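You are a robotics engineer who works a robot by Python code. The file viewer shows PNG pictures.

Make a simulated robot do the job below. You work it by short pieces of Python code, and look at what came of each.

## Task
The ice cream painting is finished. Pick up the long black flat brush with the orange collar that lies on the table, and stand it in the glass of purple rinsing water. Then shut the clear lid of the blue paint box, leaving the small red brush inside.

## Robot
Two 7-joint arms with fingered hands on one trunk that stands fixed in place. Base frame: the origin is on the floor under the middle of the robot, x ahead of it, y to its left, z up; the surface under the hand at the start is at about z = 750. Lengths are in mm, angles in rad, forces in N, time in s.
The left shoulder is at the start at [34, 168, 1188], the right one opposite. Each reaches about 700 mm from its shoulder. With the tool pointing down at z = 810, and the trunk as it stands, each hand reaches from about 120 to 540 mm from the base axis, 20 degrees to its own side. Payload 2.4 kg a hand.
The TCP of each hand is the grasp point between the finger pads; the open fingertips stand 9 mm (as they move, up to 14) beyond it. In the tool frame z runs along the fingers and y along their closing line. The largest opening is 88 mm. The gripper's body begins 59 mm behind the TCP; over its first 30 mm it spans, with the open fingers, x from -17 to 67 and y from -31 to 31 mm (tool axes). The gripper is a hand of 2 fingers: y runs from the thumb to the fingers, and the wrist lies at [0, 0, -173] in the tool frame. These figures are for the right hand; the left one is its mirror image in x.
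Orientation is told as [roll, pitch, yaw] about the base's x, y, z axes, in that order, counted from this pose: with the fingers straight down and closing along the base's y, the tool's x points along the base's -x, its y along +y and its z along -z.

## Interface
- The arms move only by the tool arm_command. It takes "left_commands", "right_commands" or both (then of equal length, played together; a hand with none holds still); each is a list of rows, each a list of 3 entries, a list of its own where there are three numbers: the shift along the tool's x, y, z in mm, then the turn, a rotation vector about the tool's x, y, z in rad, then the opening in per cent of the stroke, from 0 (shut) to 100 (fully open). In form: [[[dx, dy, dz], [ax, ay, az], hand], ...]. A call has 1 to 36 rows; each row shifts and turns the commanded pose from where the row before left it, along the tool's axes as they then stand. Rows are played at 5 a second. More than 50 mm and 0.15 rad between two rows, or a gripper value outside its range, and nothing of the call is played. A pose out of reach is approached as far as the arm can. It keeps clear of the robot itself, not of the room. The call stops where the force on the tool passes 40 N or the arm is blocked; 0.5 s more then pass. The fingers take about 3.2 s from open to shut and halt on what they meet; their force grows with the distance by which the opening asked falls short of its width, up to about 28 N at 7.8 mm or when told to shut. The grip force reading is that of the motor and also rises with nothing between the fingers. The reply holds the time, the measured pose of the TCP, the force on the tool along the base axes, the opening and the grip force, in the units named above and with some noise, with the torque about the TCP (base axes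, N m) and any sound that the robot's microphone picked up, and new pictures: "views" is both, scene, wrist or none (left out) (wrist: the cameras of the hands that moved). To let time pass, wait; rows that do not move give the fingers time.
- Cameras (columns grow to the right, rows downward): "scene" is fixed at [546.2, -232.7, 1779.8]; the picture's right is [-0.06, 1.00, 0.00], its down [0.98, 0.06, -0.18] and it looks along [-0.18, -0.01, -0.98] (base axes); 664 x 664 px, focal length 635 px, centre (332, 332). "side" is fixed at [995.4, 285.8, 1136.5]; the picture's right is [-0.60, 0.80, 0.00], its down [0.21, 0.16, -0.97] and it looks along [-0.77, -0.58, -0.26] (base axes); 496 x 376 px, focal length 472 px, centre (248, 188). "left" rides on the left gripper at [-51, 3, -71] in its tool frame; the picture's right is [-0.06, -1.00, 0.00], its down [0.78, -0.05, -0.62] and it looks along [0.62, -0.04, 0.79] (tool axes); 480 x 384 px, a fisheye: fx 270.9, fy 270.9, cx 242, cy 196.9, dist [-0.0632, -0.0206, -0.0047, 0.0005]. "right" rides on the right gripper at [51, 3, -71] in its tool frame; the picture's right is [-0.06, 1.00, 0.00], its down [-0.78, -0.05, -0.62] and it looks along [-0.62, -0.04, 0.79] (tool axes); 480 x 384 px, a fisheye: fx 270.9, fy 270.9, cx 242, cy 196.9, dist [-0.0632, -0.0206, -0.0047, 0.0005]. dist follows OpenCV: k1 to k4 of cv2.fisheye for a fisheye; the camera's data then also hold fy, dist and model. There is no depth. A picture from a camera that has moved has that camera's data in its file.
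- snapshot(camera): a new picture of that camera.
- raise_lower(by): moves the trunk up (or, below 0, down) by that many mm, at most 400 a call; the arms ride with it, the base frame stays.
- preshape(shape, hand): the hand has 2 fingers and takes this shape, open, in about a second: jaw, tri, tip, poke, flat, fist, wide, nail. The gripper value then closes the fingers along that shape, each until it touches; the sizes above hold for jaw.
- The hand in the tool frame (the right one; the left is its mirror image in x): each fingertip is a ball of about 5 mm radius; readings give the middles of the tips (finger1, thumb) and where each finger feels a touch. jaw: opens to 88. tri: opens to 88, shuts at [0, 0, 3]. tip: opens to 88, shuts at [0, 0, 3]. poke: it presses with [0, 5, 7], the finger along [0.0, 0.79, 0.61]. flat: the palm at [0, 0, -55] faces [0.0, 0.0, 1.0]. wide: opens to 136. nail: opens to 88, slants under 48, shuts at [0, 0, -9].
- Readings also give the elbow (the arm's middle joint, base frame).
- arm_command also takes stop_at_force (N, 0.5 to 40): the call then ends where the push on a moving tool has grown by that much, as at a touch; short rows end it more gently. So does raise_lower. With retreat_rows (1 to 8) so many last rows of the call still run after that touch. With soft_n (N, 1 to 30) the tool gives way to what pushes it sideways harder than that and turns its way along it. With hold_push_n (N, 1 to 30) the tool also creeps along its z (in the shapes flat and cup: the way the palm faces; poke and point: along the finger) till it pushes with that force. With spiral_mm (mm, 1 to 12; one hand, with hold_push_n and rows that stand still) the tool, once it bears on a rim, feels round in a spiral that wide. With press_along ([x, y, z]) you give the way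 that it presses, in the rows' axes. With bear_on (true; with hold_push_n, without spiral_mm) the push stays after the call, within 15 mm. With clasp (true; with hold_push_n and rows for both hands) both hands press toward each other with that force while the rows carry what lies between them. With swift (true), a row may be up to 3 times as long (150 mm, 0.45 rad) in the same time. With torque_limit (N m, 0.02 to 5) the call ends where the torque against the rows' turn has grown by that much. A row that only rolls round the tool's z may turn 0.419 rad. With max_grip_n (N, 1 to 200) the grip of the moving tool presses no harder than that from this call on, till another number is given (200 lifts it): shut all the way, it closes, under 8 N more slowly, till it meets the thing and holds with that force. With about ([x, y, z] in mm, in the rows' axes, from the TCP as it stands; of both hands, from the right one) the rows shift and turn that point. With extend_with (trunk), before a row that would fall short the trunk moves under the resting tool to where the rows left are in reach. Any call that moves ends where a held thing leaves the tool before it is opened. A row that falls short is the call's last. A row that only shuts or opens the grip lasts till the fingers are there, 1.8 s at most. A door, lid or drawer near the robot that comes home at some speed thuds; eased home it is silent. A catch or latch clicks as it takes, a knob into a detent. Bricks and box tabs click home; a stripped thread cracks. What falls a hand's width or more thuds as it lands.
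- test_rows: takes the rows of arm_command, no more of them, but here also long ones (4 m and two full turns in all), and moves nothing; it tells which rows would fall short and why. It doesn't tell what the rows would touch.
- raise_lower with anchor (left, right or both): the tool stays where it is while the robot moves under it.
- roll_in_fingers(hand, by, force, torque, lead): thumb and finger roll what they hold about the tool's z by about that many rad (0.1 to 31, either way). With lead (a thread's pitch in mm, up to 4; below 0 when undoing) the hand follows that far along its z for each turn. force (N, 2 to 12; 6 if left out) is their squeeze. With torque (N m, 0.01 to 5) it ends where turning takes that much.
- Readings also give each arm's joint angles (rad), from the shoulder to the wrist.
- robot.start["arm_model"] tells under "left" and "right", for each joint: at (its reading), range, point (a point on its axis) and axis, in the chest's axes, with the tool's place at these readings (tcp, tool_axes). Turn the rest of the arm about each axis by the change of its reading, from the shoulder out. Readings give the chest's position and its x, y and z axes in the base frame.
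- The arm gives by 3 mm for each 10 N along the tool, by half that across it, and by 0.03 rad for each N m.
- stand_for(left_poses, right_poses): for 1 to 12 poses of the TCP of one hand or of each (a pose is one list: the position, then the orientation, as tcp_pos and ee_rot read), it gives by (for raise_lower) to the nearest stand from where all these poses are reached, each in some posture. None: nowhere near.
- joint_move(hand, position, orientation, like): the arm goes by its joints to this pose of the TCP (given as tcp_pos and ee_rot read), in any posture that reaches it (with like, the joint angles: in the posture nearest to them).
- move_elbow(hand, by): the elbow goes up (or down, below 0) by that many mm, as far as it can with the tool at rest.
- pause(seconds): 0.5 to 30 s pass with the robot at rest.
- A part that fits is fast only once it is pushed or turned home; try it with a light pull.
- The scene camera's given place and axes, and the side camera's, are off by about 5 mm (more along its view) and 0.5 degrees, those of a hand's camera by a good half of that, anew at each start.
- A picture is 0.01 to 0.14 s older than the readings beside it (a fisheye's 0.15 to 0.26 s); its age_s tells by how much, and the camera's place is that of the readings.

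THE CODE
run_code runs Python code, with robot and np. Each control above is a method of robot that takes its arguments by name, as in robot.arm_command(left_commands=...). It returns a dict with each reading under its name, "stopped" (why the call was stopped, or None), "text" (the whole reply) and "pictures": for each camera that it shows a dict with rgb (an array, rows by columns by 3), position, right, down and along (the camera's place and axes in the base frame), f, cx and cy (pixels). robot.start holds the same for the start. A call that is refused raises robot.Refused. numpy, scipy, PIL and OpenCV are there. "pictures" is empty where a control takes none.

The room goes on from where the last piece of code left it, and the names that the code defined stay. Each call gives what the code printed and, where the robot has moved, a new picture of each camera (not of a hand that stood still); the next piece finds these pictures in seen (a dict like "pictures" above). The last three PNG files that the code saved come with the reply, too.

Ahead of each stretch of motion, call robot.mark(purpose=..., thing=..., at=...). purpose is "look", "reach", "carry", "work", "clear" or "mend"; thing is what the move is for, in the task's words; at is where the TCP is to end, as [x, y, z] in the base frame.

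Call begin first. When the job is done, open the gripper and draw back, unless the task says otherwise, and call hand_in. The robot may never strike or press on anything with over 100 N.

Request:
begin()

```text
The code runs in /workdir/runs/start0.
time_s: 0.0
left_tcp_pos: [358.9, -6.5, 1094.0]
left_ee_rot: [0.002, 0.001, -0.003]
left_wrist_force: [-0.3, -0.3, -0.1]
left_moment: [0.02, -0.01, 0.0]
left_gripper_width: 87.9
left_grip_force: 0.1
left_shape: jaw
left_fingertips: [[0.1, 48.8, 3.5], [0.3, -49.7, 3.2]]
left_joint angles: [1.494, 0.272, -1.108, 1.765, 1.518, -2.012, 3.019]
left_elbow: [298.5, 218.0, 1163.0]
right_tcp_pos: [341.5, -357.9, 1106.5]
right_ee_rot: [0.0, 0.002, 0.0]
right_wrist_force: [0.1, 0.0, -0.2]
right_moment: [-0.02, -0.01, 0.03]
right_gripper_width: 87.8
right_grip_force: 0.0
right_shape: jaw
right_fingertips: [[-0.1, 49.3, 3.7], [-0.8, -48.9, 3.1]]
right_joint angles: [1.264, 1.321, -0.787, 1.782, -1.571, 2.009, 1.995]
right_elbow: [123.6, -426.8, 1181.3]
trunk travel left (down, up): [-417.0, 432.0]
chest position: [18.0, -3.5, 1188.1]
chest axes: [[0.9982, 0.0001, -0.0596], [0.0, 1.0, 0.0015], [0.0596, -0.0015, 0.9982]]
at 0 s; pictures: scene, right, left, side
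```

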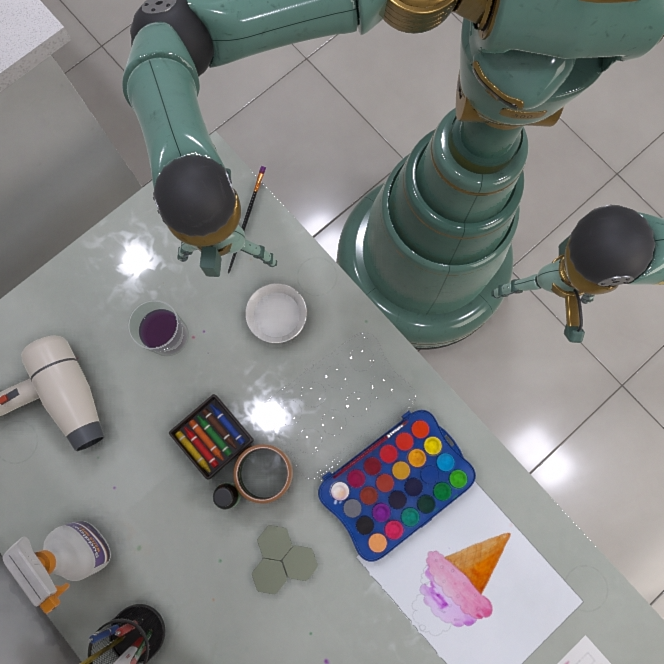

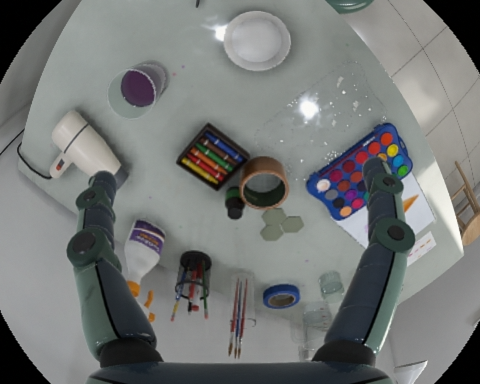

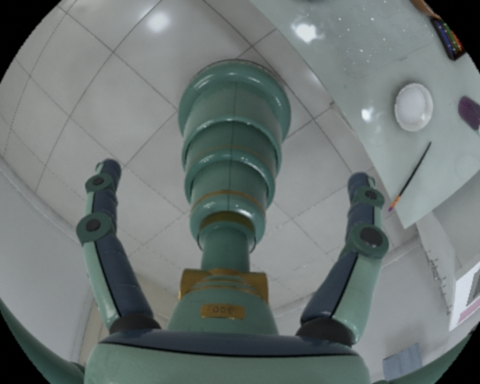

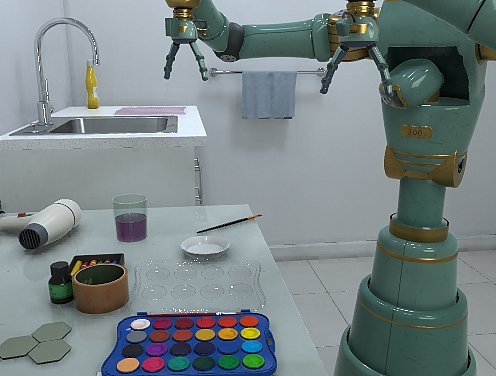

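```python
import numpy as np, cv2
from PIL import Image
s=robot.start
print(s.keys())
for k,v in s['pictures'].items():
    print(k,{a:(b if a!='rgb' else b.shape) for a,b in v.items()})
print(s['arm_model'])
def crop(p,box,z,name):
    im=Image.fromarray(np.asarray(p['rgb'] if isinstance(p,dict) else p).astype(np.uint8)).crop(box)
    im=im.resize((im.width*z,im.height*z),Image.BICUBIC); im.save(name)
P=s['pictures']
crop(P['scene'],(110,140,330,370),4,'a.png')
crop(P['scene'],(250,310,510,580),4,'b.png')
crop(P['side'],(90,180,300,376),5,'c.png')
```

```text
dict_keys(['stopped', 'text', 'time_s', 'left_tcp_pos', 'left_ee_rot', 'left_wrist_force', 'left_moment', 'left_gripper_width', 'left_grip_force', 'left_shape', 'left_fingertips', 'left_joint angles', 'left_elbow', 'right_tcp_pos', 'right_ee_rot', 'right_wrist_force', 'right_moment', 'right_gripper_width', 'right_grip_force', 'right_shape', 'right_fingertips', 'right_joint angles', 'right_elbow', 'trunk travel left (down, up)', 'chest position', 'chest axes', 'pictures', 'arm_model'])
scene {'position': array([ 546.2, -232.7, 1779.8]), 'right': array([-0.0613,  0.9981,  0.    ]), 'down': array([ 0.9809,  0.0603, -0.185 ]), 'along': array([-0.1847, -0.0113, -0.9827]), 'f': 635.1, 'cx': 332.0, 'cy': 332.0, 'age_s': 0.083, 'rgb': (664, 664, 3)}
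right {'position': array([ 291.6, -356.9, 1178.2]), 'right': array([ 6.180e-02,  9.981e-01, -4.000e-04]), 'down': array([ 0.7858, -0.0485,  0.6165]), 'along': array([ 0.6153, -0.0384, -0.7874]), 'f': 270.9, 'cx': 242.0, 'cy': 196.9, 'fy': 270.9, 'dist': array([-0.0632, -0.0206, -0.0047,  0.0005]), 'model': 'fisheye', 'age_s': 0.194, 'rgb': (384, 480, 3)}
left {'position': array([ 410.2,   -3.4, 1166. ]), 'right': array([ 6.060e-02, -9.981e-01, -9.000e-04]), 'down': array([-0.7835, -0.0482,  0.6196]), 'along': array([-0.6185, -0.0368, -0.785 ]), 'f': 270.9, 'cx': 242.0, 'cy': 196.9, 'fy': 270.9, 'dist': array([-0.0632, -0.0206, -0.0047,  0.0005]), 'model': 'fisheye', 'age_s': 0.237, 'rgb': (384, 480, 3)}
side {'position': array([ 995.4,  285.8, 1136.5]), 'right': array([-0.6018,  0.7987,  0.    ]), 'down': array([ 0.2091,  0.1576, -0.9651]), 'along': array([-0.7708, -0.5808, -0.2618]), 'f': 471.5, 'cx': 248.0, 'cy': 188.0, 'age_s': 0.089, 'rgb': (376, 496, 3)}
{'left': {'at': [1.494, 0.2721, -1.10811, 1.76488, 1.51809, -2.01202, 3.02029], 'range': [[-1.15192, 2.96706], [-0.40143, 2.56563], [-2.56563, 2.56563], [0.03491, 2.51327], [-2.86234, 2.86234], [-2.00713, 2.00713], [-3.00197, 3.00197]], 'point': [[16.1, 105.5, 0.1], [16.1, 169.6, 0.0], [94.0, 191.4, -5.8], [283.3, 218.5, -7.5], [317.2, 149.6, 27.6], [331.2, -2.7, 101.3], [334.5, -2.8, 46.4]], 'axis': [[-0.0001, -1.0, 0.0015], [0.0735, 0.0015, 0.9973], [-0.9606, -0.2685, 0.0712], [0.0538, -0.4313, -0.9006], [-0.0822, 0.8969, -0.4345], [-0.9909, -0.12, -0.0603], [-0.0609, 0.0017, 0.9981]], 'slides': [False, False, False, False, False, False, False], 'tcp': [341.7, -3.0, -71.5], 'tool_axes': [[-0.9981, 0.0011, -0.0609], [0.0012, 1.0, -0.0017], [0.0609, -0.0017, -0.9981]]}, 'right': {'at': [1.26432, 1.32139, -0.78697, 1.78111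, -1.57115, 2.00852, 1.99526], 'range': [[-1.15192, 2.96706], [-0.40143, 2.56563], [-2.56563, 2.56563], [0.03491, 2.51327], [-2.86234, 2.86234], [-2.00713, 2.00713], [-3.00197, 3.00197]], 'point': [[16.1, -102.0, 0.4], [16.1, -166.0, 0.5], [35.2, -244.7, -5.4], [103.5, -423.3, -6.2], [178.5, -418.5, 32.4], [313.9, -355.0, 112.7], [317.3, -355.1, 57.8]], 'axis': [[-0.0001, -1.0, 0.0015], [-0.2986, -0.0014, -0.9544], [0.2355, -0.9692, -0.0722], [-0.4415, -0.1729, 0.8804], [0.7976, 0.3739, 0.4734], [-0.4109, 0.9113, -0.0275], [0.062, -0.0021, -0.9981]], 'slides': [False, False, False, False, False, False, False], 'tcp': [324.6, -355.4, -60.0], 'tool_axes': [[-0.9981, 0.0, -0.062], [0.0002, 1.0, -0.0021], [0.062, -0.0021, -0.9981]]}}
at 0 s; pictures: a.png, b.png, c.png
```

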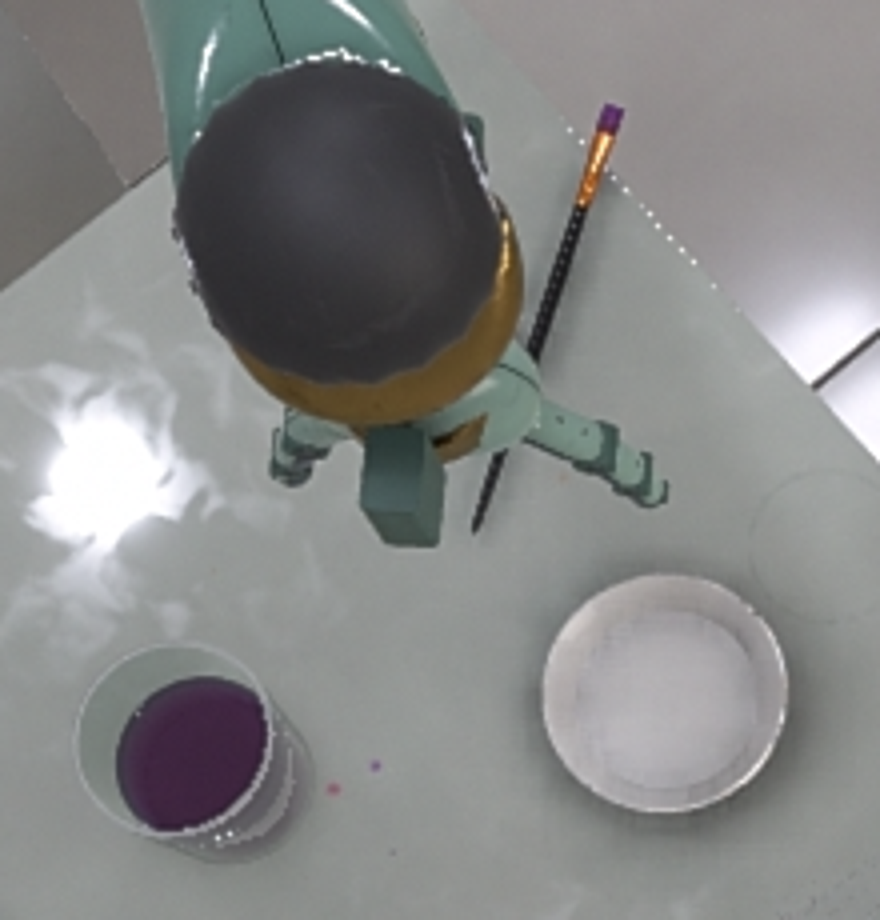

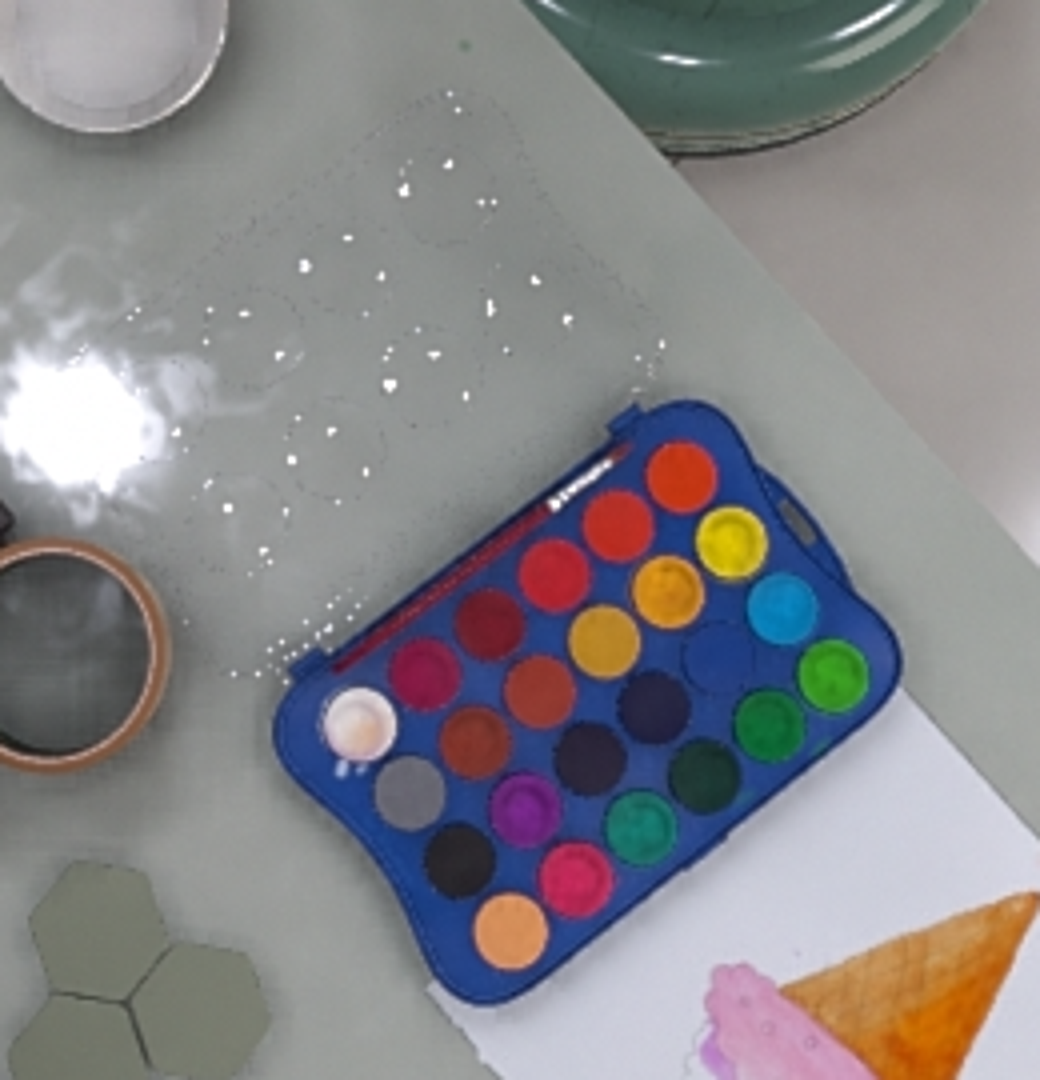

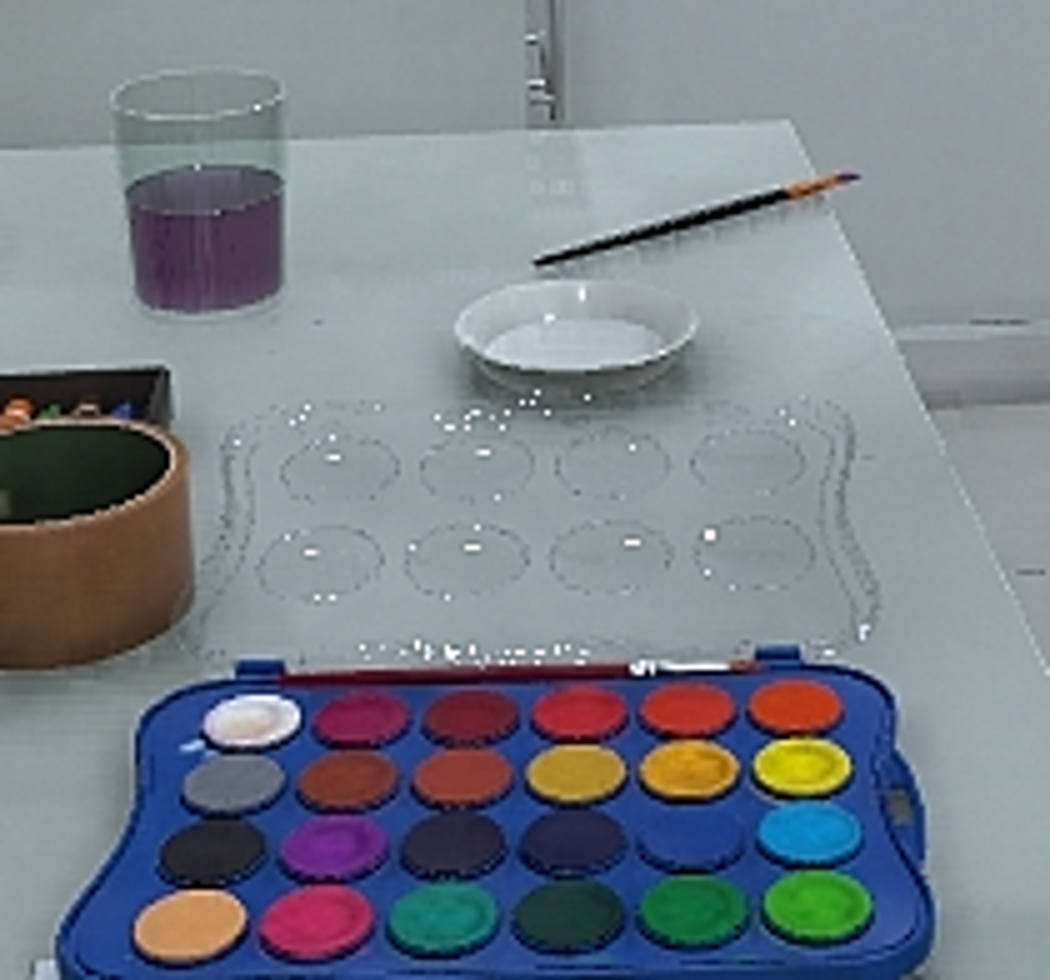

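```python
from scipy.spatial.transform import Rotation as Rot
from scipy.optimize import least_squares
np.set_printoptions(precision=3,suppress=True,linewidth=160)
def ray(p,u,v):
    x=(u-p['cx'])/p['f']; y=(v-p['cy'])/p.get('fy',p['f'])
    if p.get('model')=='fisheye':
        rd=np.hypot(x,y); k=p['dist']; th=rd
        for _ in range(30):
            f=th*(1+k[0]*th**2+k[1]*th**4+k[2]*th**6+k[3]*th**8)-rd
            df=1+3*k[0]*th**2+5*k[1]*th**4+7*k[2]*th**6+9*k[3]*th**8
            th-=f/df
        s_=np.sin(th)/max(rd,1e-9); d=np.array([x*s_,y*s_,np.cos(th)])
    else: d=np.array([x,y,1.])
    w=d[0]*np.array(p['right'])+d[1]*np.array(p['down'])+d[2]*np.array(p['along'])
    return np.array(p['position'],float),w/np.linalg.norm(w)
def proj(p,X):
    d=np.array(X,float)-p['position']; x,y,z=d@p['right'],d@p['down'],d@p['along']
    if p.get('model')=='fisheye':
        r=np.hypot(x,y); th=np.arctan2(r,z); k=p['dist']
        rd=th*(1+k[0]*th**2+k[1]*th**4+k[2]*th**6+k[3]*th**8)
        return np.stack([p['cx']+p['f']*rd*x/r,p['cy']+p['fy']*rd*y/r],-1)
    return np.stack([p['cx']+p['f']*x/z,p['cy']+p['f']*y/z],-1)
def onz(p,u,v,z):
    o,d=ray(p,u,v); return o+d*(z-o[2])/d[2]
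def tri(*obs):
    A=np.zeros((3,3));b=np.zeros(3);R=[]
    for p,u,v in obs:
        o,d=ray(p,u,v);M=np.eye(3)-np.outer(d,d);A+=M;b+=M@o;R.append((M,o))
    X=np.linalg.solve(A,b)
    return X,[round(float(np.linalg.norm(M@(X-o))),1) for M,o in R]
def avg(cam,n=8):
    ims=[]
    for i in range(n):
        r=robot.snapshot(camera=cam); p=r['pictures'][cam]; ims.append(p['rgb'].astype(float))
    p=dict(p); p['rgb']=np.mean(ims,0); return p
A={c:avg(c,8) for c in ['scene','side','right','left']}
print(robot.snapshot(camera='side')['text'])
def cropc(p,box,z,name,gain=1,grid=0):
    a=np.asarray(p['rgb'],np.float32)[box[1]:box[3],box[0]:box[2]]
    a=cv2.resize(a,None,fx=z,fy=z,interpolation=cv2.INTER_CUBIC)
    if gain!=1:
        bl=cv2.GaussianBlur(a,(0,0),z*6); a=128+(a-bl)*gain+(bl-128)*0.7
    a=np.clip(a,0,255).astype(np.uint8).copy()
    if grid:
        for u in range((box[0]//grid+1)*grid,box[2],grid):
            x=int((u-box[0]+.5)*z); cv2.line(a,(x,0),(x,8),(255,255,0),1); cv2.putText(a,str(u),(x-12,20),0,0.4,(255,255,0),1)
        for v in range((box[1]//grid+1)*grid,box[3],grid):
            y=int((v-box[1]+.5)*z); cv2.line(a,(0,y),(8,y),(255,255,0),1); cv2.putText(a,str(v),(10,y+4),0,0.4,(255,255,0),1)
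    Image.fromarray(a).save(name)
cropc(A['scene'],(250,310,450,510),5,'a.png',4,20)
cropc(A['side'],(110,230,290,330),6,'b.png',3,20)
cropc(A['right'],(220,20,440,230),5,'c.png',3,20)
```

```text
taken
at 0 s; pictures: a.png, b.png, c.png
```

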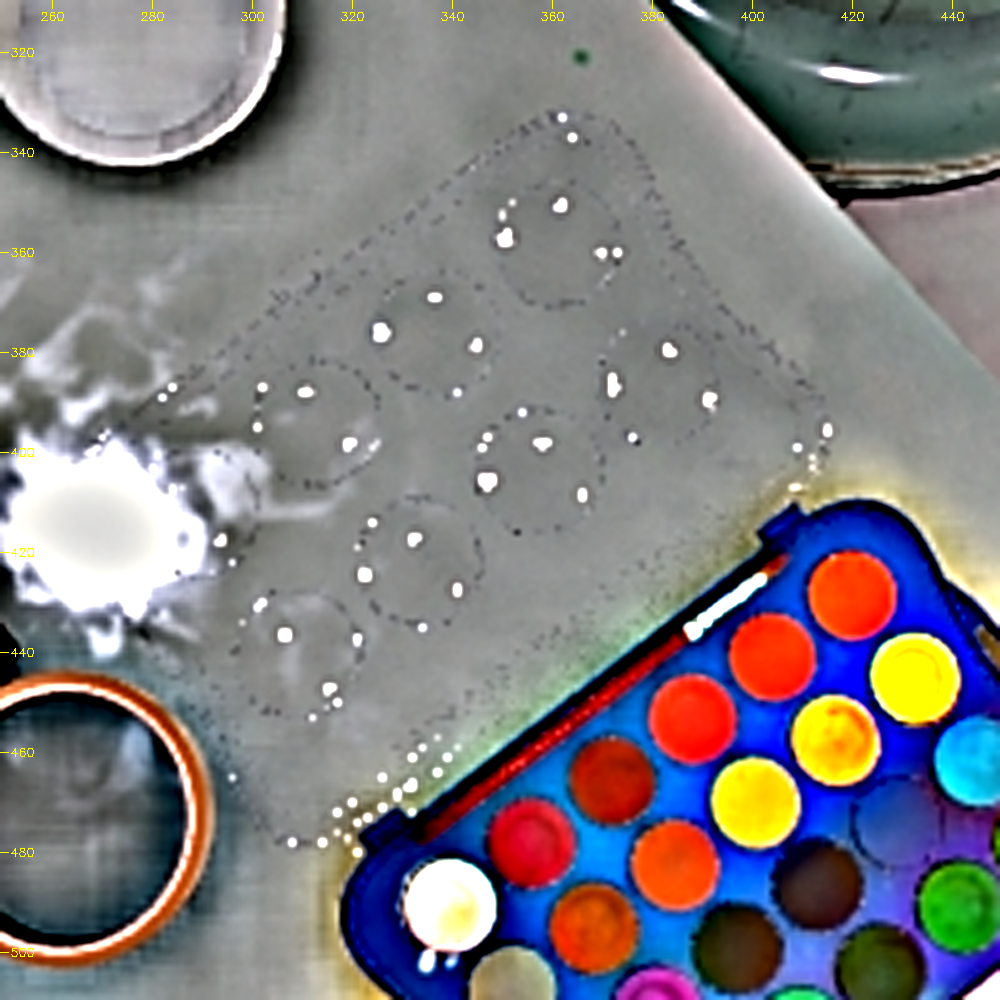

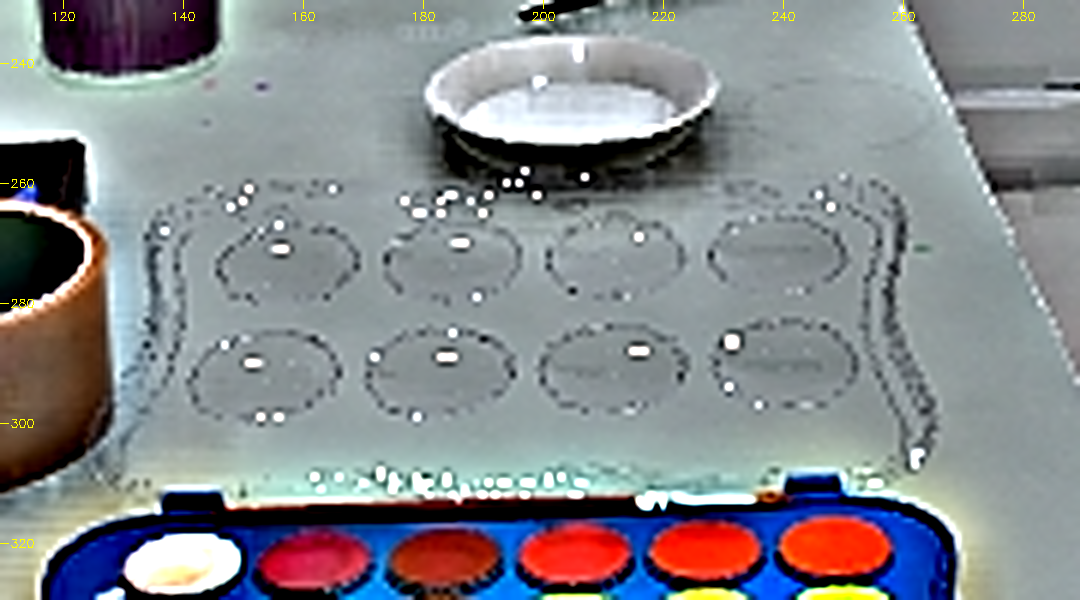

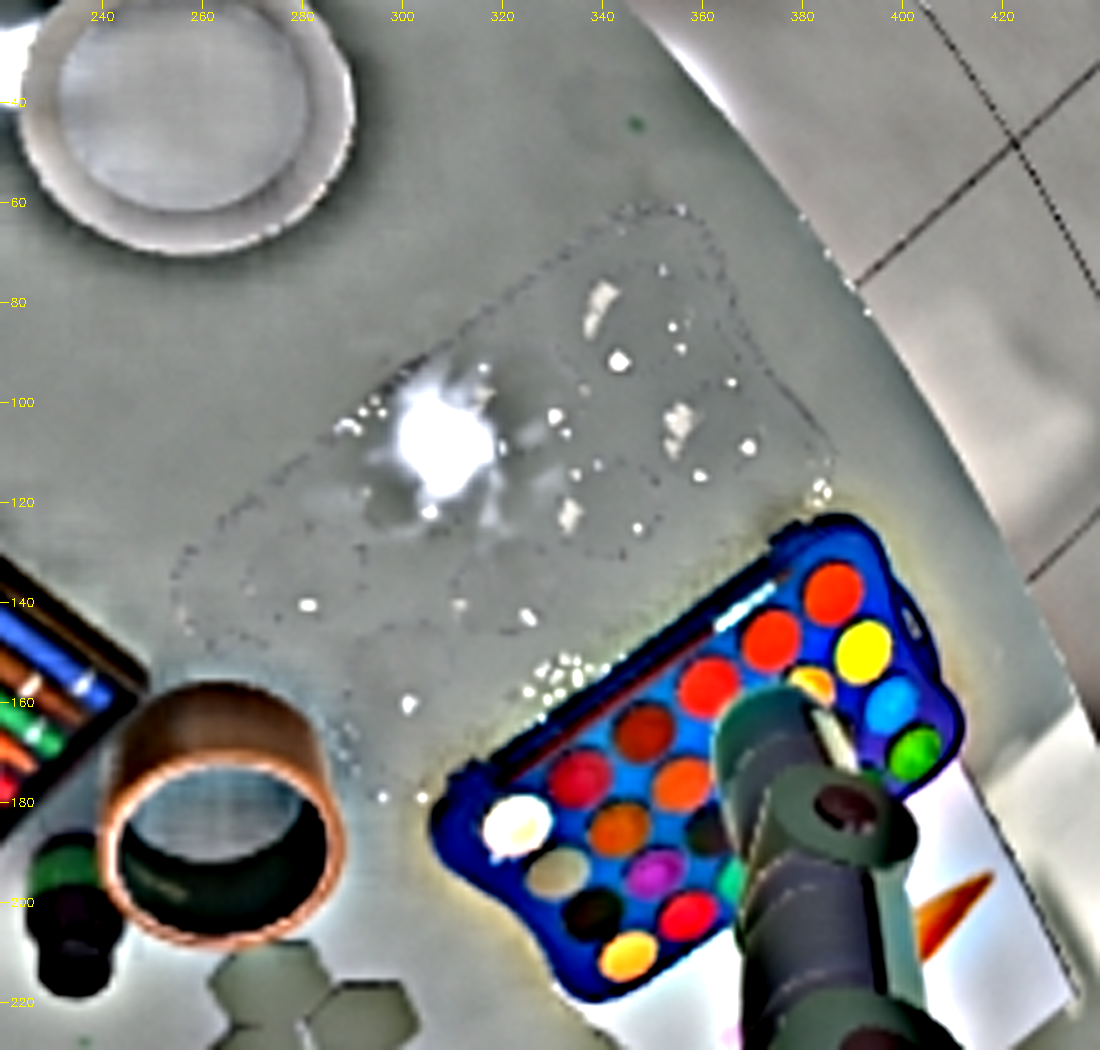

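```python
S,D,Rr,L=A['scene'],A['side'],A['right'],A['left']
def c2(box,z,x,y): return (box[0]+x/z-.5, box[1]+y/z-.5)
bs=(250,310);bd=(110,230);br=(220,20)
def T3(s_,d_,r_):
    o=[]
    if s_:o.append((S,*c2(bs,5,*s_)))
    if d_:o.append((D,*c2(bd,6,*d_)))
    if r_:o.append((Rr,*c2(br,5,*r_)))
    return tri(*o)
print('green dot',T3((582,57),(922,248),(636,124)))
print('hinge R',T3((782,526),(813,482),(790,535)))
print('hinge L',T3((385,831),(193,498),(468,772)))
print('orange pan',T3((852,595),(835,546),(834,593)))
print('white pan',T3((450,905),(183,563),(516,824)))
print('well far R',T3((558,245),(778,253),None))
print('well far 3',T3((437,335),(615,257),None))
print('well far 2',T3((317,423),(453,260),None))
print('well near 2',T3((418,560),(440,371),None))
print('well near 3',T3((540,470),(613,368),None))
print('well near 1',T3((298,652),(265,375),None))
cropc(S,(120,150,290,365),5,'a.png',1,20)
cropc(D,(100,185,280,265),6,'b.png',1,20)
cropc(L,(370,70,480,230),6,'c.png',1,20)
```

```text
green dot (array([ 325.115, -187.735,  749.679]), [5.6, 3.9, 2.6])
hinge R (array([ 474.672, -116.845,  758.567]), [6.7, 4.4, 3.7])
hinge L (array([ 577.186, -238.213,  758.856]), [6.7, 4.1, 4.1])
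orange pan (array([496.438, -93.258, 759.62 ]), [5.6, 4.0, 2.6])
white pan (array([ 599.809, -216.244,  760.015]), [5.3, 4.0, 2.5])
well far R (array([ 394.432, -191.963,  774.012]), [4.3, 4.3])
well far 3 (array([ 425.447, -228.87 ,  774.02 ]), [4.5, 4.5])
well far 2 (array([ 455.706, -265.314,  774.238]), [4.3, 4.3])
well near 2 (array([ 496.316, -230.877,  766.035]), [4.2, 4.2])
well near 3 (array([ 465.845, -193.874,  765.801]), [4.0, 4.0])
well near 1 (array([ 527.344, -267.086,  766.498]), [4.0, 4.0])
at 0 s; pictures: a.png, b.png, c.png
```

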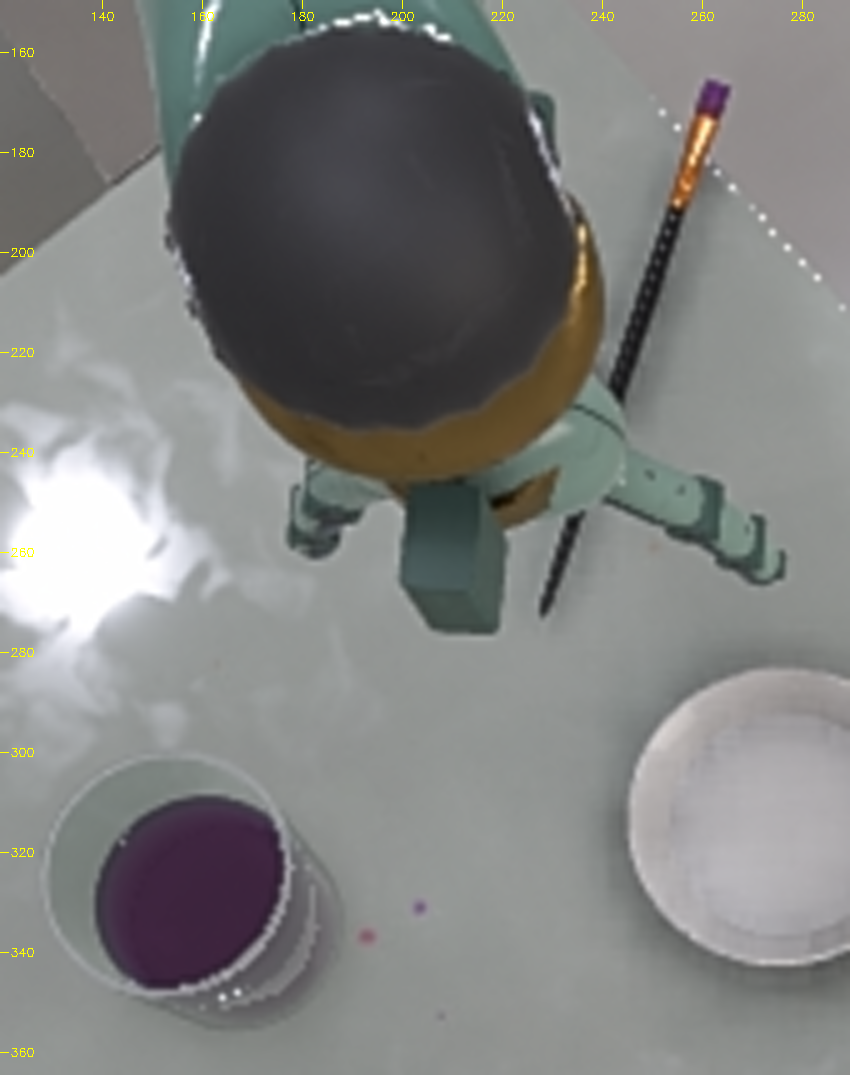

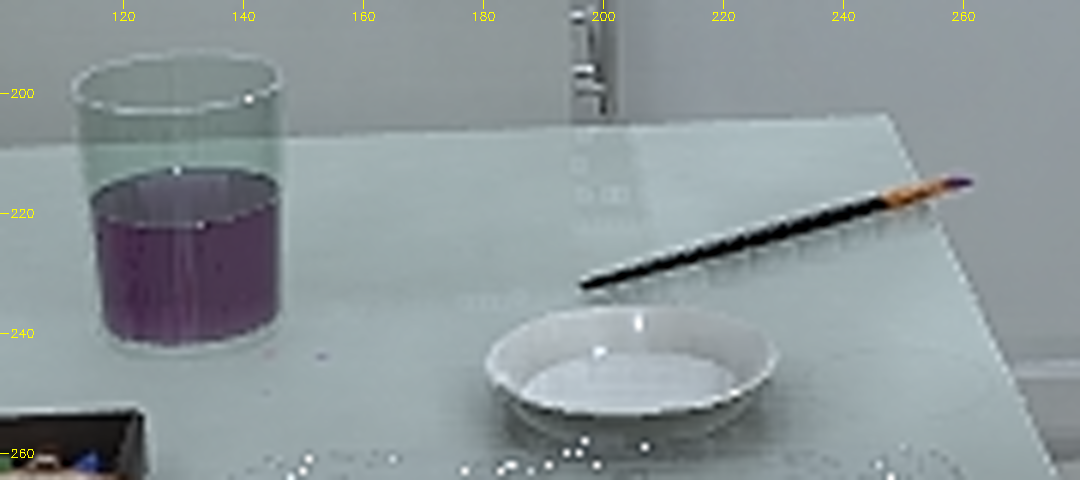

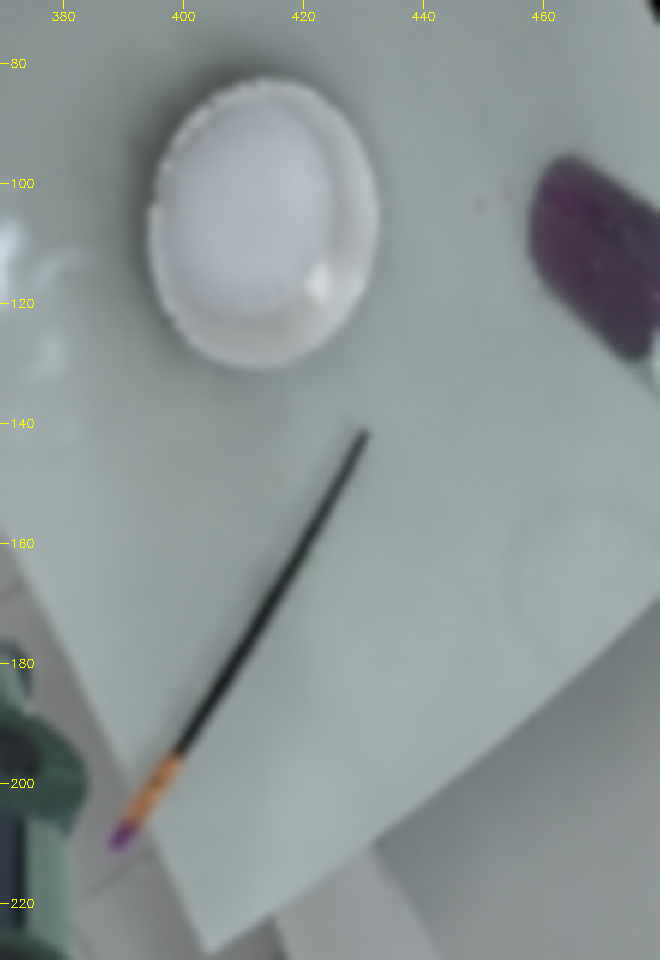

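```python
cropc(Rr,(90,0,300,130),5,'a.png',1,20)
cropc(L,(280,0,480,110),5,'b.png',2,20)
cropc(D,(90,300,290,376),5,'c.png',1,20)
```

```text
at 0 s; pictures: a.png, b.png, c.png
```

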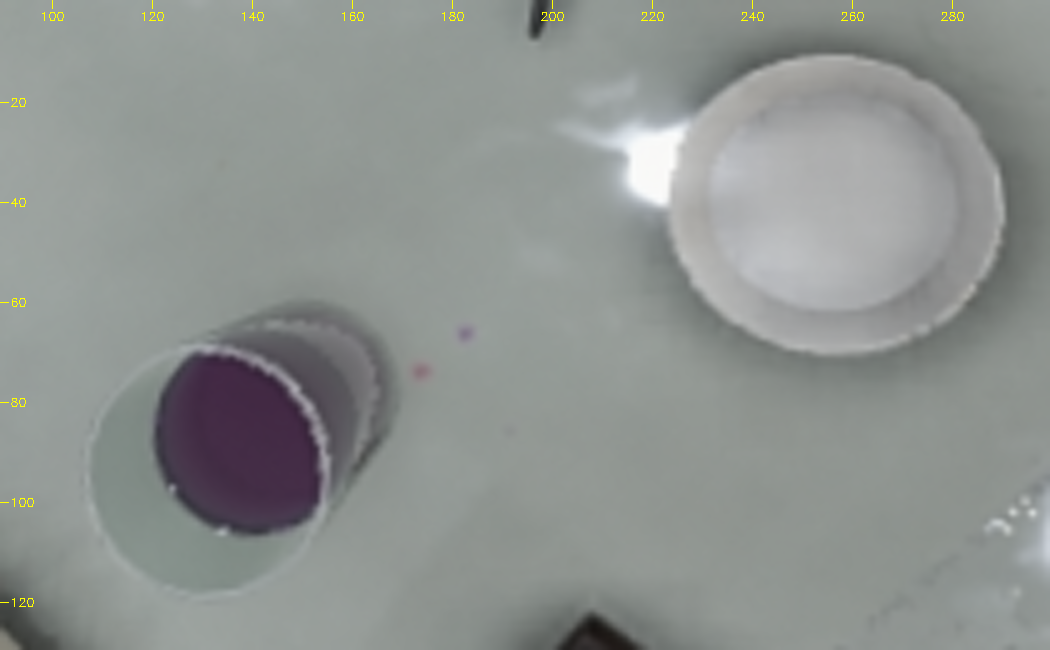

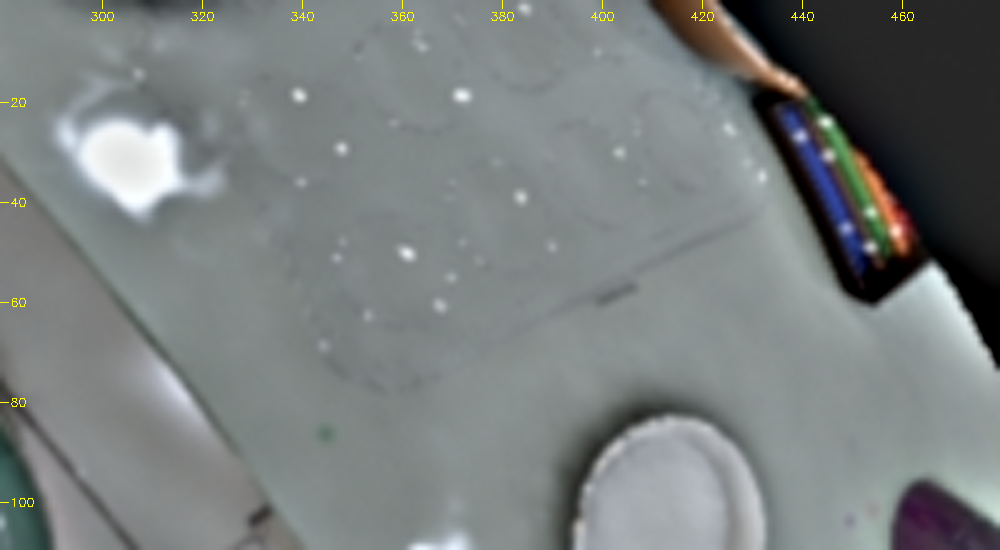

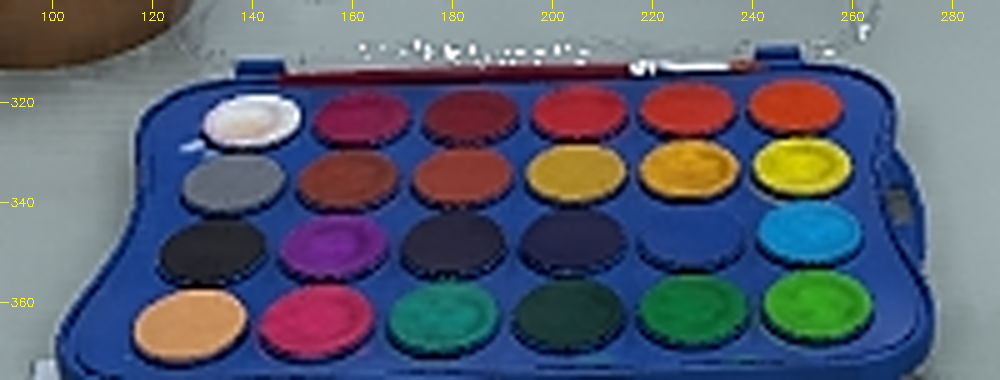

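```python
cams={'S':S,'D':D,'R':Rr,'L':L}
s1=lambda x,y:c2((120,150),5,x,y); d1=lambda x,y:c2((100,185),6,x,y); l1=lambda x,y:c2((370,70),6,x,y)
r2=lambda x,y:c2((90,0),5,x,y); l2=lambda x,y:c2((280,0),5,x,y); d2=lambda x,y:c2((90,300),5,x,y)
s0=lambda x,y:c2(bs,5,x,y); d0=lambda x,y:c2(bd,6,x,y); r0=lambda x,y:c2(br,5,x,y)
s4=lambda x,y:c2((250,310),4,x,y)
obs={
'green':{'S':s0(582,57),'D':d0(922,248),'R':r0(636,124),'L':l2(326,434)},
'purple':{'S':s1(419,907),'D':d1(322,356),'R':r2(465,334),'L':l1(480,205)},
'red':{'S':s1(367,936),'D':d1(269,354),'R':r2(421,371),'L':l1(508,192)},
'speck':{'S':s1(441,1015),'D':d0(207,122),'R':r2(509,431)},
'btail':{'S':s1(542,617),'D':d1(581,287),'R':r2(534,39),'L':l1(367,430)},
'bcollar':{'S':s1(677,207),'D':d1(884,203),'L':l1(177,755)},
'bferr':{'S':s1(709,116),'D':d1(945,186),'L':l1(130,824)},
'btip':{'S':s1(718,82),'D':d1(970,181),'L':l1(115,848)},
'hingeR':{'S':s0(782,526),'D':d0(813,480),'R':r0(790,535)},
'hingeL':{'S':s0(385,831),'D':d0(193,496),'R':r0(468,772)},
'orange':{'S':s0(852,595),'D':d0(835,546),'R':r0(834,593)},
'white':{'S':s0(450,905),'D':d0(183,563),'R':r0(516,824)},
'peach':{'S':s4(511,931),'D':d2(190,324),'R':r0(628,956)},
'lgreen':{'S':s4(833,676),'D':d2(817,305),'R':r0(915,752)},
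'yellow':{'S':s0(915,679),'D':d2(803,166),'R':r0(863,651)},
'rim':{'S':s1(168,874),'D':d1(178,82),'R':r2(208,470)},
'corner':{'D':d1(886,115),'L':l1(209,953)},
'wf4':{'S':s0(558,245),'D':d0(778,253)},
'wf3':{'S':s0(437,335),'D':d0(615,257)},
'wf2':{'S':s0(317,423),'D':d0(453,260)},
'wn2':{'S':s0(418,560),'D':d0(440,371)},
'wn3':{'S':s0(540,470),'D':d0(613,368)},
'wn1':{'S':s0(298,652),'D':d0(265,375)},
'tab':{'S':s0(296,287),'L':l2(617,296)},
}
def adj(p,x):
    q=dict(p); Rm=Rot.from_rotvec(x[3:6]).as_matrix()
    q['position']=np.array(p['position'])+x[:3]
    for k in('right','down','along'): q[k]=Rm@np.array(p[k])
    return q
def BA(cams,obs,off=0.0):
    names=list(obs); cn=list(cams)
    X0=np.array([tri(*[(cams[c],*uv) for c,uv in obs[n].items()])[0] for n in names])
    def res(x):
        cc={c:adj(cams[c],x[6*i:6*i+6]) for i,c in enumerate(cn)}
        X=x[6*len(cn):].reshape(-1,3); r=[]
        for i,c in enumerate(cn):
            k=1 if c in 'SD' else .55
            r+=list(x[6*i:6*i+3]/(4*k))+list(x[6*i+3:6*i+6]/(0.007*k))
        for n,Xi in zip(names,X):
            for c,uv in obs[n].items(): r+=list((proj(cc[c],Xi)-np.array(uv)-off)/(0.4 if n not in('rim','btip','tab','hingeR','hingeL') else 1))
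        zs=[X[names.index(n)][2] for n in('green','purple','red','speck','corner')]
        r+=list((np.array(zs)-np.mean(zs))/0.3)+[(np.mean(zs)-750)/4]
        return np.array(r)
    sol=least_squares(res,np.r_[np.zeros(6*len(cn)),X0.ravel()],x_scale='jac')
    x=sol.x
    print('cost',sol.cost)
    return {c:adj(cams[c],x[6*i:6*i+6]) for i,c in enumerate(cn)},dict(zip(names,x[6*len(cn):].reshape(-1,3))),{c:x[6*i:6*i+6] for i,c in enumerate(cn)}
for off in (0.5,0):
    C,X,E=BA(cams,obs,off)
for k,v in E.items():print(k,v)
for k,v in X.items():print(k,v)
for (x,y) in [(46,874),(290,872),(168,754),(168,994)]: print(onz(C['S'],*s1(x,y),X['rim'][2]))
```

```text
cost 10.775408685103697
cost 11.876709984648777
S [-2.361  0.261  0.925  0.004  0.004  0.   ]
D [ 1.977 -0.669 -2.542  0.003  0.    -0.001]
R [-0.342  2.22  -1.089  0.003 -0.001 -0.   ]
L [ 0.459 -2.096  2.449 -0.006  0.001  0.003]
green [ 322.899 -184.867  747.128]
purple [ 356.598 -453.153  747.096]
red [ 367.304 -469.351  747.102]
speck [ 392.275 -442.479  747.174]
btail [ 255.56  -420.948  750.356]
bcollar [ 106.527 -388.015  750.461]
bferr [  72.479 -380.006  750.652]
btip [  59.247 -377.847  749.989]
hingeR [ 472.954 -114.02   757.096]
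hingeL [ 575.837 -235.255  757.076]
orange [494.706 -90.391 757.591]
white [ 598.385 -213.189  757.643]
peach [ 672.406 -150.611  757.641]
lgreen [568.731 -28.161 757.253]
yellow [519.758 -69.479 757.496]
rim [ 367.947 -508.959  841.961]
corner [  -2.518 -468.187  747.117]
wf4 [ 389.581 -190.637  768.62 ]
wf3 [ 420.928 -227.667  768.481]
wf2 [ 451.477 -264.2    768.557]
wn2 [ 492.35  -229.497  760.448]
wn3 [ 461.571 -192.402  760.342]
wn1 [ 523.657 -265.771  760.777]
tab [ 408.57  -273.783  776.498]
[ 370.434 -545.945  841.961]
[ 365.252 -472.701  841.961]
[ 331.152 -513.553  841.961]
[ 404.611 -505.101  841.961]
at 0 s; pictures: none, as the robot has not moved
```

```python
cropc(D,(140,0,420,120),4,'a.png',1,20)
cropc(S,(480,190,664,360),5,'b.png',1,20)
R0=np.diag([-1.,1,-1])
def Rof(rpy): return Rot.from_euler('xyz',rpy).as_matrix()@R0
def rpyof(R): return Rot.from_matrix(R@R0.T).as_euler('xyz')
AM=s['arm_model']
def fk(hand,q,st):
    m=AM[hand]; Rm=np.eye(3); t=np.zeros(3); pts=[]
    for i in range(7):
        p=np.array(m['point'][i]); a=np.array(m['axis'][i]); a=a/np.linalg.norm(a)
        pts.append(Rm@p+t)
        Ri=Rot.from_rotvec(a*(q[i]-m['at'][i])).as_matrix()
        t=t+Rm@(p-Ri@p); Rm=Rm@Ri
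    Cx=np.array(st['chest axes']).T; c=np.array(st['chest position'])
    return Cx@(Rm@np.array(m['tcp'])+t)+c, Cx@Rm@np.array(m['tool_axes']).T, np.array(pts)@Cx.T+c
for hnd in('left','right'):
    p,Rm,pts=fk(hnd,s[hnd+'_joint angles'],s); print(p,rpyof(Rm)); print(pts)
# brush width profile from the scene picture
from scipy.ndimage import map_coordinates
bd_=(X['bferr']-X['btail']); bd_[2]=0; bd_/=np.linalg.norm(bd_); bn=np.array([-bd_[1],bd_[0],0])
for cam in 'SL':
  g=C[cam]['rgb'].mean(2)
  for d in range(5,150,10):
    ts=np.arange(-9,9.01,.25); pts=X['btail']+bd_*d+ts[:,None]*bn
    uv=proj(C[cam],pts); pr=map_coordinates(g,[uv[:,1],uv[:,0]],order=1)
    bg=np.linspace(pr[:4].mean(),pr[-4:].mean(),len(ts)); w=np.clip((bg-pr)/(bg-32),0,1)
    print(cam,d,round(w.sum()*.25,1),round((w*ts).sum()/w.sum(),1),end=' | ')
  print()
```

```text
[ 354.805   -6.404 1096.392] [-0.    -0.001 -0.003]
[[  34.077  102.001 1187.399]
 [  34.071  166.102 1187.395]
 [ 111.487  187.91  1176.995]
 [ 300.348  215.014 1164.059]
 [ 336.263  146.062 1196.983]
 [ 354.595   -6.342 1269.507]
 [ 354.626   -6.367 1214.509]]
[ 338.352 -358.516 1108.208] [-0.001 -0.002  0.001]
[[  34.095 -105.499 1187.387]
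 [  34.101 -169.499 1187.391]
 [  52.841 -248.181 1180.228]
 [ 121.034 -426.747 1175.043]
 [ 198.201 -421.899 1209.095]
 [ 338.083 -358.327 1281.235]
 [ 338.167 -358.36  1226.231]]
S 5 3.9 -0.4 | S 15 3.8 -0.2 | S 25 4.4 -0.2 | S 35 4.4 -0.1 | S 45 0.0 -8.1 | S 55 0.5 -3.2 | S 65 0.1 2.7 | S 75 0.1 -4.6 | S 85 7.6 0.5 | S 95 7.1 -0.2 | S 105 6.6 0.2 | S 115 6.7 -0.3 | S 125 6.4 -0.3 | S 135 6.5 0.1 | S 145 6.2 0.0 | 
L 5 4.3 -0.4 | L 15 5.1 -0.1 | L 25 5.1 -0.1 | L 35 5.9 -0.1 | L 45 6.5 -0.1 | L 55 6.6 0.1 | L 65 7.0 -0.1 | L 75 7.4 -0.3 | L 85 7.9 -0.3 | L 95 7.5 -0.1 | L 105 8.1 -0.2 | L 115 8.4 0.0 | L 125 7.8 0.1 | L 135 7.4 -0.0 | L 145 7.2 0.3 |
at 0 s; pictures: a.png, b.png
```

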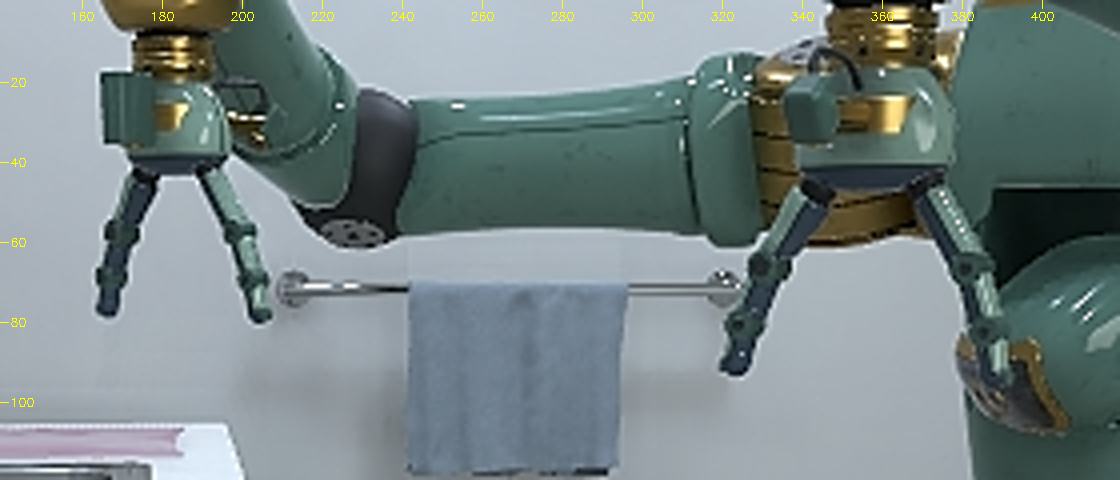

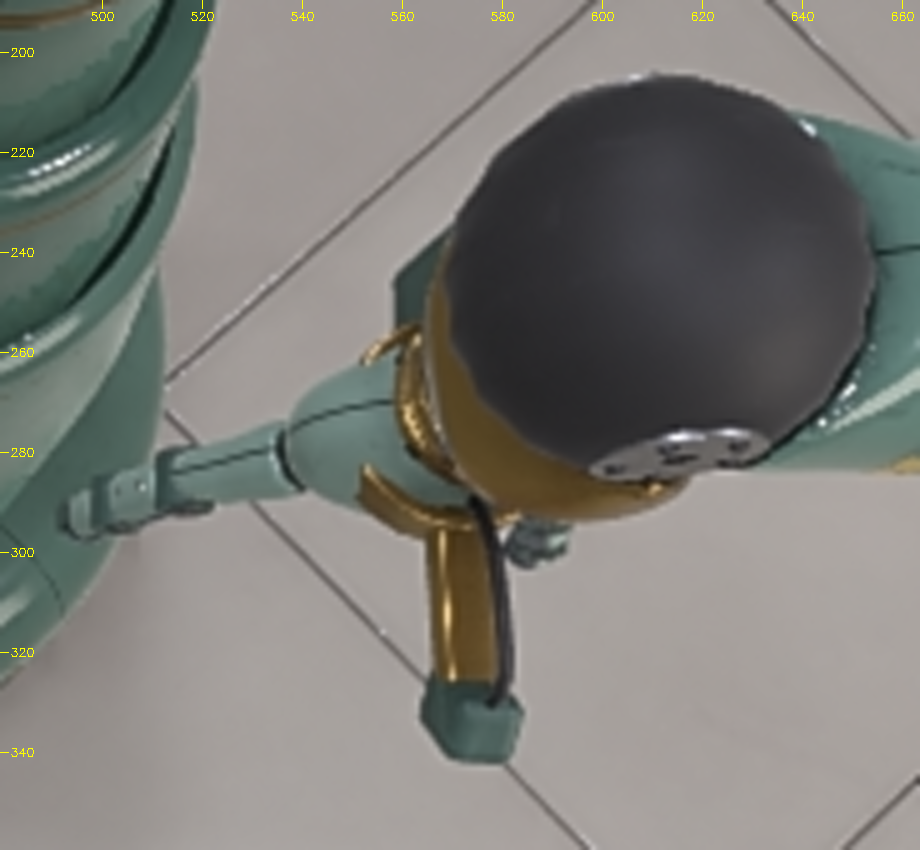

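```python
from scipy.spatial.transform import Slerp, RotationSpline
from scipy.interpolate import CubicSpline, PchipInterpolator
st=dict(s)
def upd(r):
    for k,v in r.items():
        if k not in('pictures',): st[k]=v
    return r
def pose(h): return np.array(st[h+'_tcp_pos'],float),Rof(st[h+'_ee_rot'])
def rows_from(p0,R0_,poses):
    rows=[];p,Rm=np.array(p0,float),R0_
    for (q,Q,g) in poses:
        rows.append([[float(v) for v in Rm.T@(np.array(q)-p)],[float(v) for v in Rot.from_matrix(Rm.T@Q).as_rotvec()],float(g)])
        p,Rm=np.array(q,float),Q
    return rows
def smooth(wps,step=35,astep=0.12,ease=True,n=None):
    Pp=np.array([w[0] for w in wps],float); Rs=Rot.from_matrix([w[1] for w in wps]); G=[w[2] for w in wps]
    d=[max(np.linalg.norm(Pp[i+1]-Pp[i])/step,(Rs[i].inv()*Rs[i+1]).magnitude()/astep,0.05) for i in range(len(wps)-1)]
    t=np.r_[0,np.cumsum(d)]
    f=PchipInterpolator(t,Pp); sl=Slerp(t,Rs)
    if n is None: n=int(np.ceil(t[-1]))+(2 if ease else 0)
    w=np.ones(n)
    if ease and n>=4: w[0]=w[-1]=.35; w[1]=w[-2]=.75
    u=np.cumsum(w)/w.sum()*t[-1]; u[-1]=t[-1]
    return [(f(x),sl(x).as_matrix(),np.interp(x,t,G)) for x in u]
def Rax(a,ang): a=np.array(a,float); return Rot.from_rotvec(a/np.linalg.norm(a)*ang).as_matrix()
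yaw=np.arctan2(-bd_[1],-bd_[0]); print(yaw)
G=X['btail']+bd_*72; print(G)
Gl=X['rim'].copy()
p0,Rc=pose('right')
Rg=Rof([0,0,yaw]); ax=Rg[:,1]
Ru=Rax(ax,-np.pi/2)@Rg; print(Ru)
ps=[(G+[0,0,50],Rg,25),(G,Rg,25),(G+[0,0,60],Rg,0),([280,-460,960],Rax(ax,-np.pi/4)@Rg,0),([368,-509,1000],Ru,0),([368,-509,885],Ru,0)]
print(robot.test_rows(right_commands=rows_from(p0,Rc,ps))['text'])
for sg in(1,-1):
  Rg2=Rof([0,0,yaw+np.pi])
  ps=[((p0+G)/2,Rof([0,0,sg*np.pi/2]),25),(G+[0,0,50],Rg2,25),(G,Rg2,25),(G+[0,0,60],Rg2,0),([280,-460,960],Rax(ax,-np.pi/4)@Rg2,0),([390,-515,1000],Rax(ax,-1.3)@Rg2,0),([412,-519,865],Rax(ax,-1.05)@Rg2,0)]
  print(robot.test_rows(right_commands=rows_from(p0,Rc,ps)))
```

```text
-0.22000707601913802
[ 185.296 -405.235  750.356]
[[ 0.     0.218  0.976]
 [-0.     0.976 -0.218]
 [-1.     0.     0.   ]]
every row is in reach
right fingertips at the last pose, as now bent (base frame): [[382.0, -462.0, 886.0], [360.0, -557.0, 886.0]]
{'stopped': None, 'text': 'every row is in reach\nright fingertips at the last pose, as now bent (base frame): [[405.0, -567.0, 864.0], [425.0, -471.0, 865.0]]', 'every row is in reach': '', 'right fingertips at the last pose, as now bent (base frame)': [[405.0, -567.0, 864.0], [425.0, -471.0, 865.0]], 'pictures': {}}
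{'stopped': None, 'text': 'right hand would fall short: row 1, 3, 7 (row 1: joint 7 at its end (1 is at the shoulder); short by 63.0 mm and 0.524 rad; another posture of the arm reaches the last pose; with extend_with the robot looks for a place from which the rows are in reach)\nright fingertips at the last pose, as now bent (base frame): [[405.0, -567.0, 864.0], [425.0, -471.0, 865.0]]', 'right hand would fall short': 'row 1, 3, 7 (row 1: joint 7 at its end (1 is at the shoulder); short by 63.0 mm and 0.524 rad; another posture of the arm reaches the last pose; with extend_with the robot looks for a place from which the rows are in reach)', 'right fingertips at the last pose, as now bent (base frame)': [[405.0, -567.0, 864.0], [425.0, -471.0, 865.0]], 'pictures': {}}
at 0 s; pictures: scene, side
```

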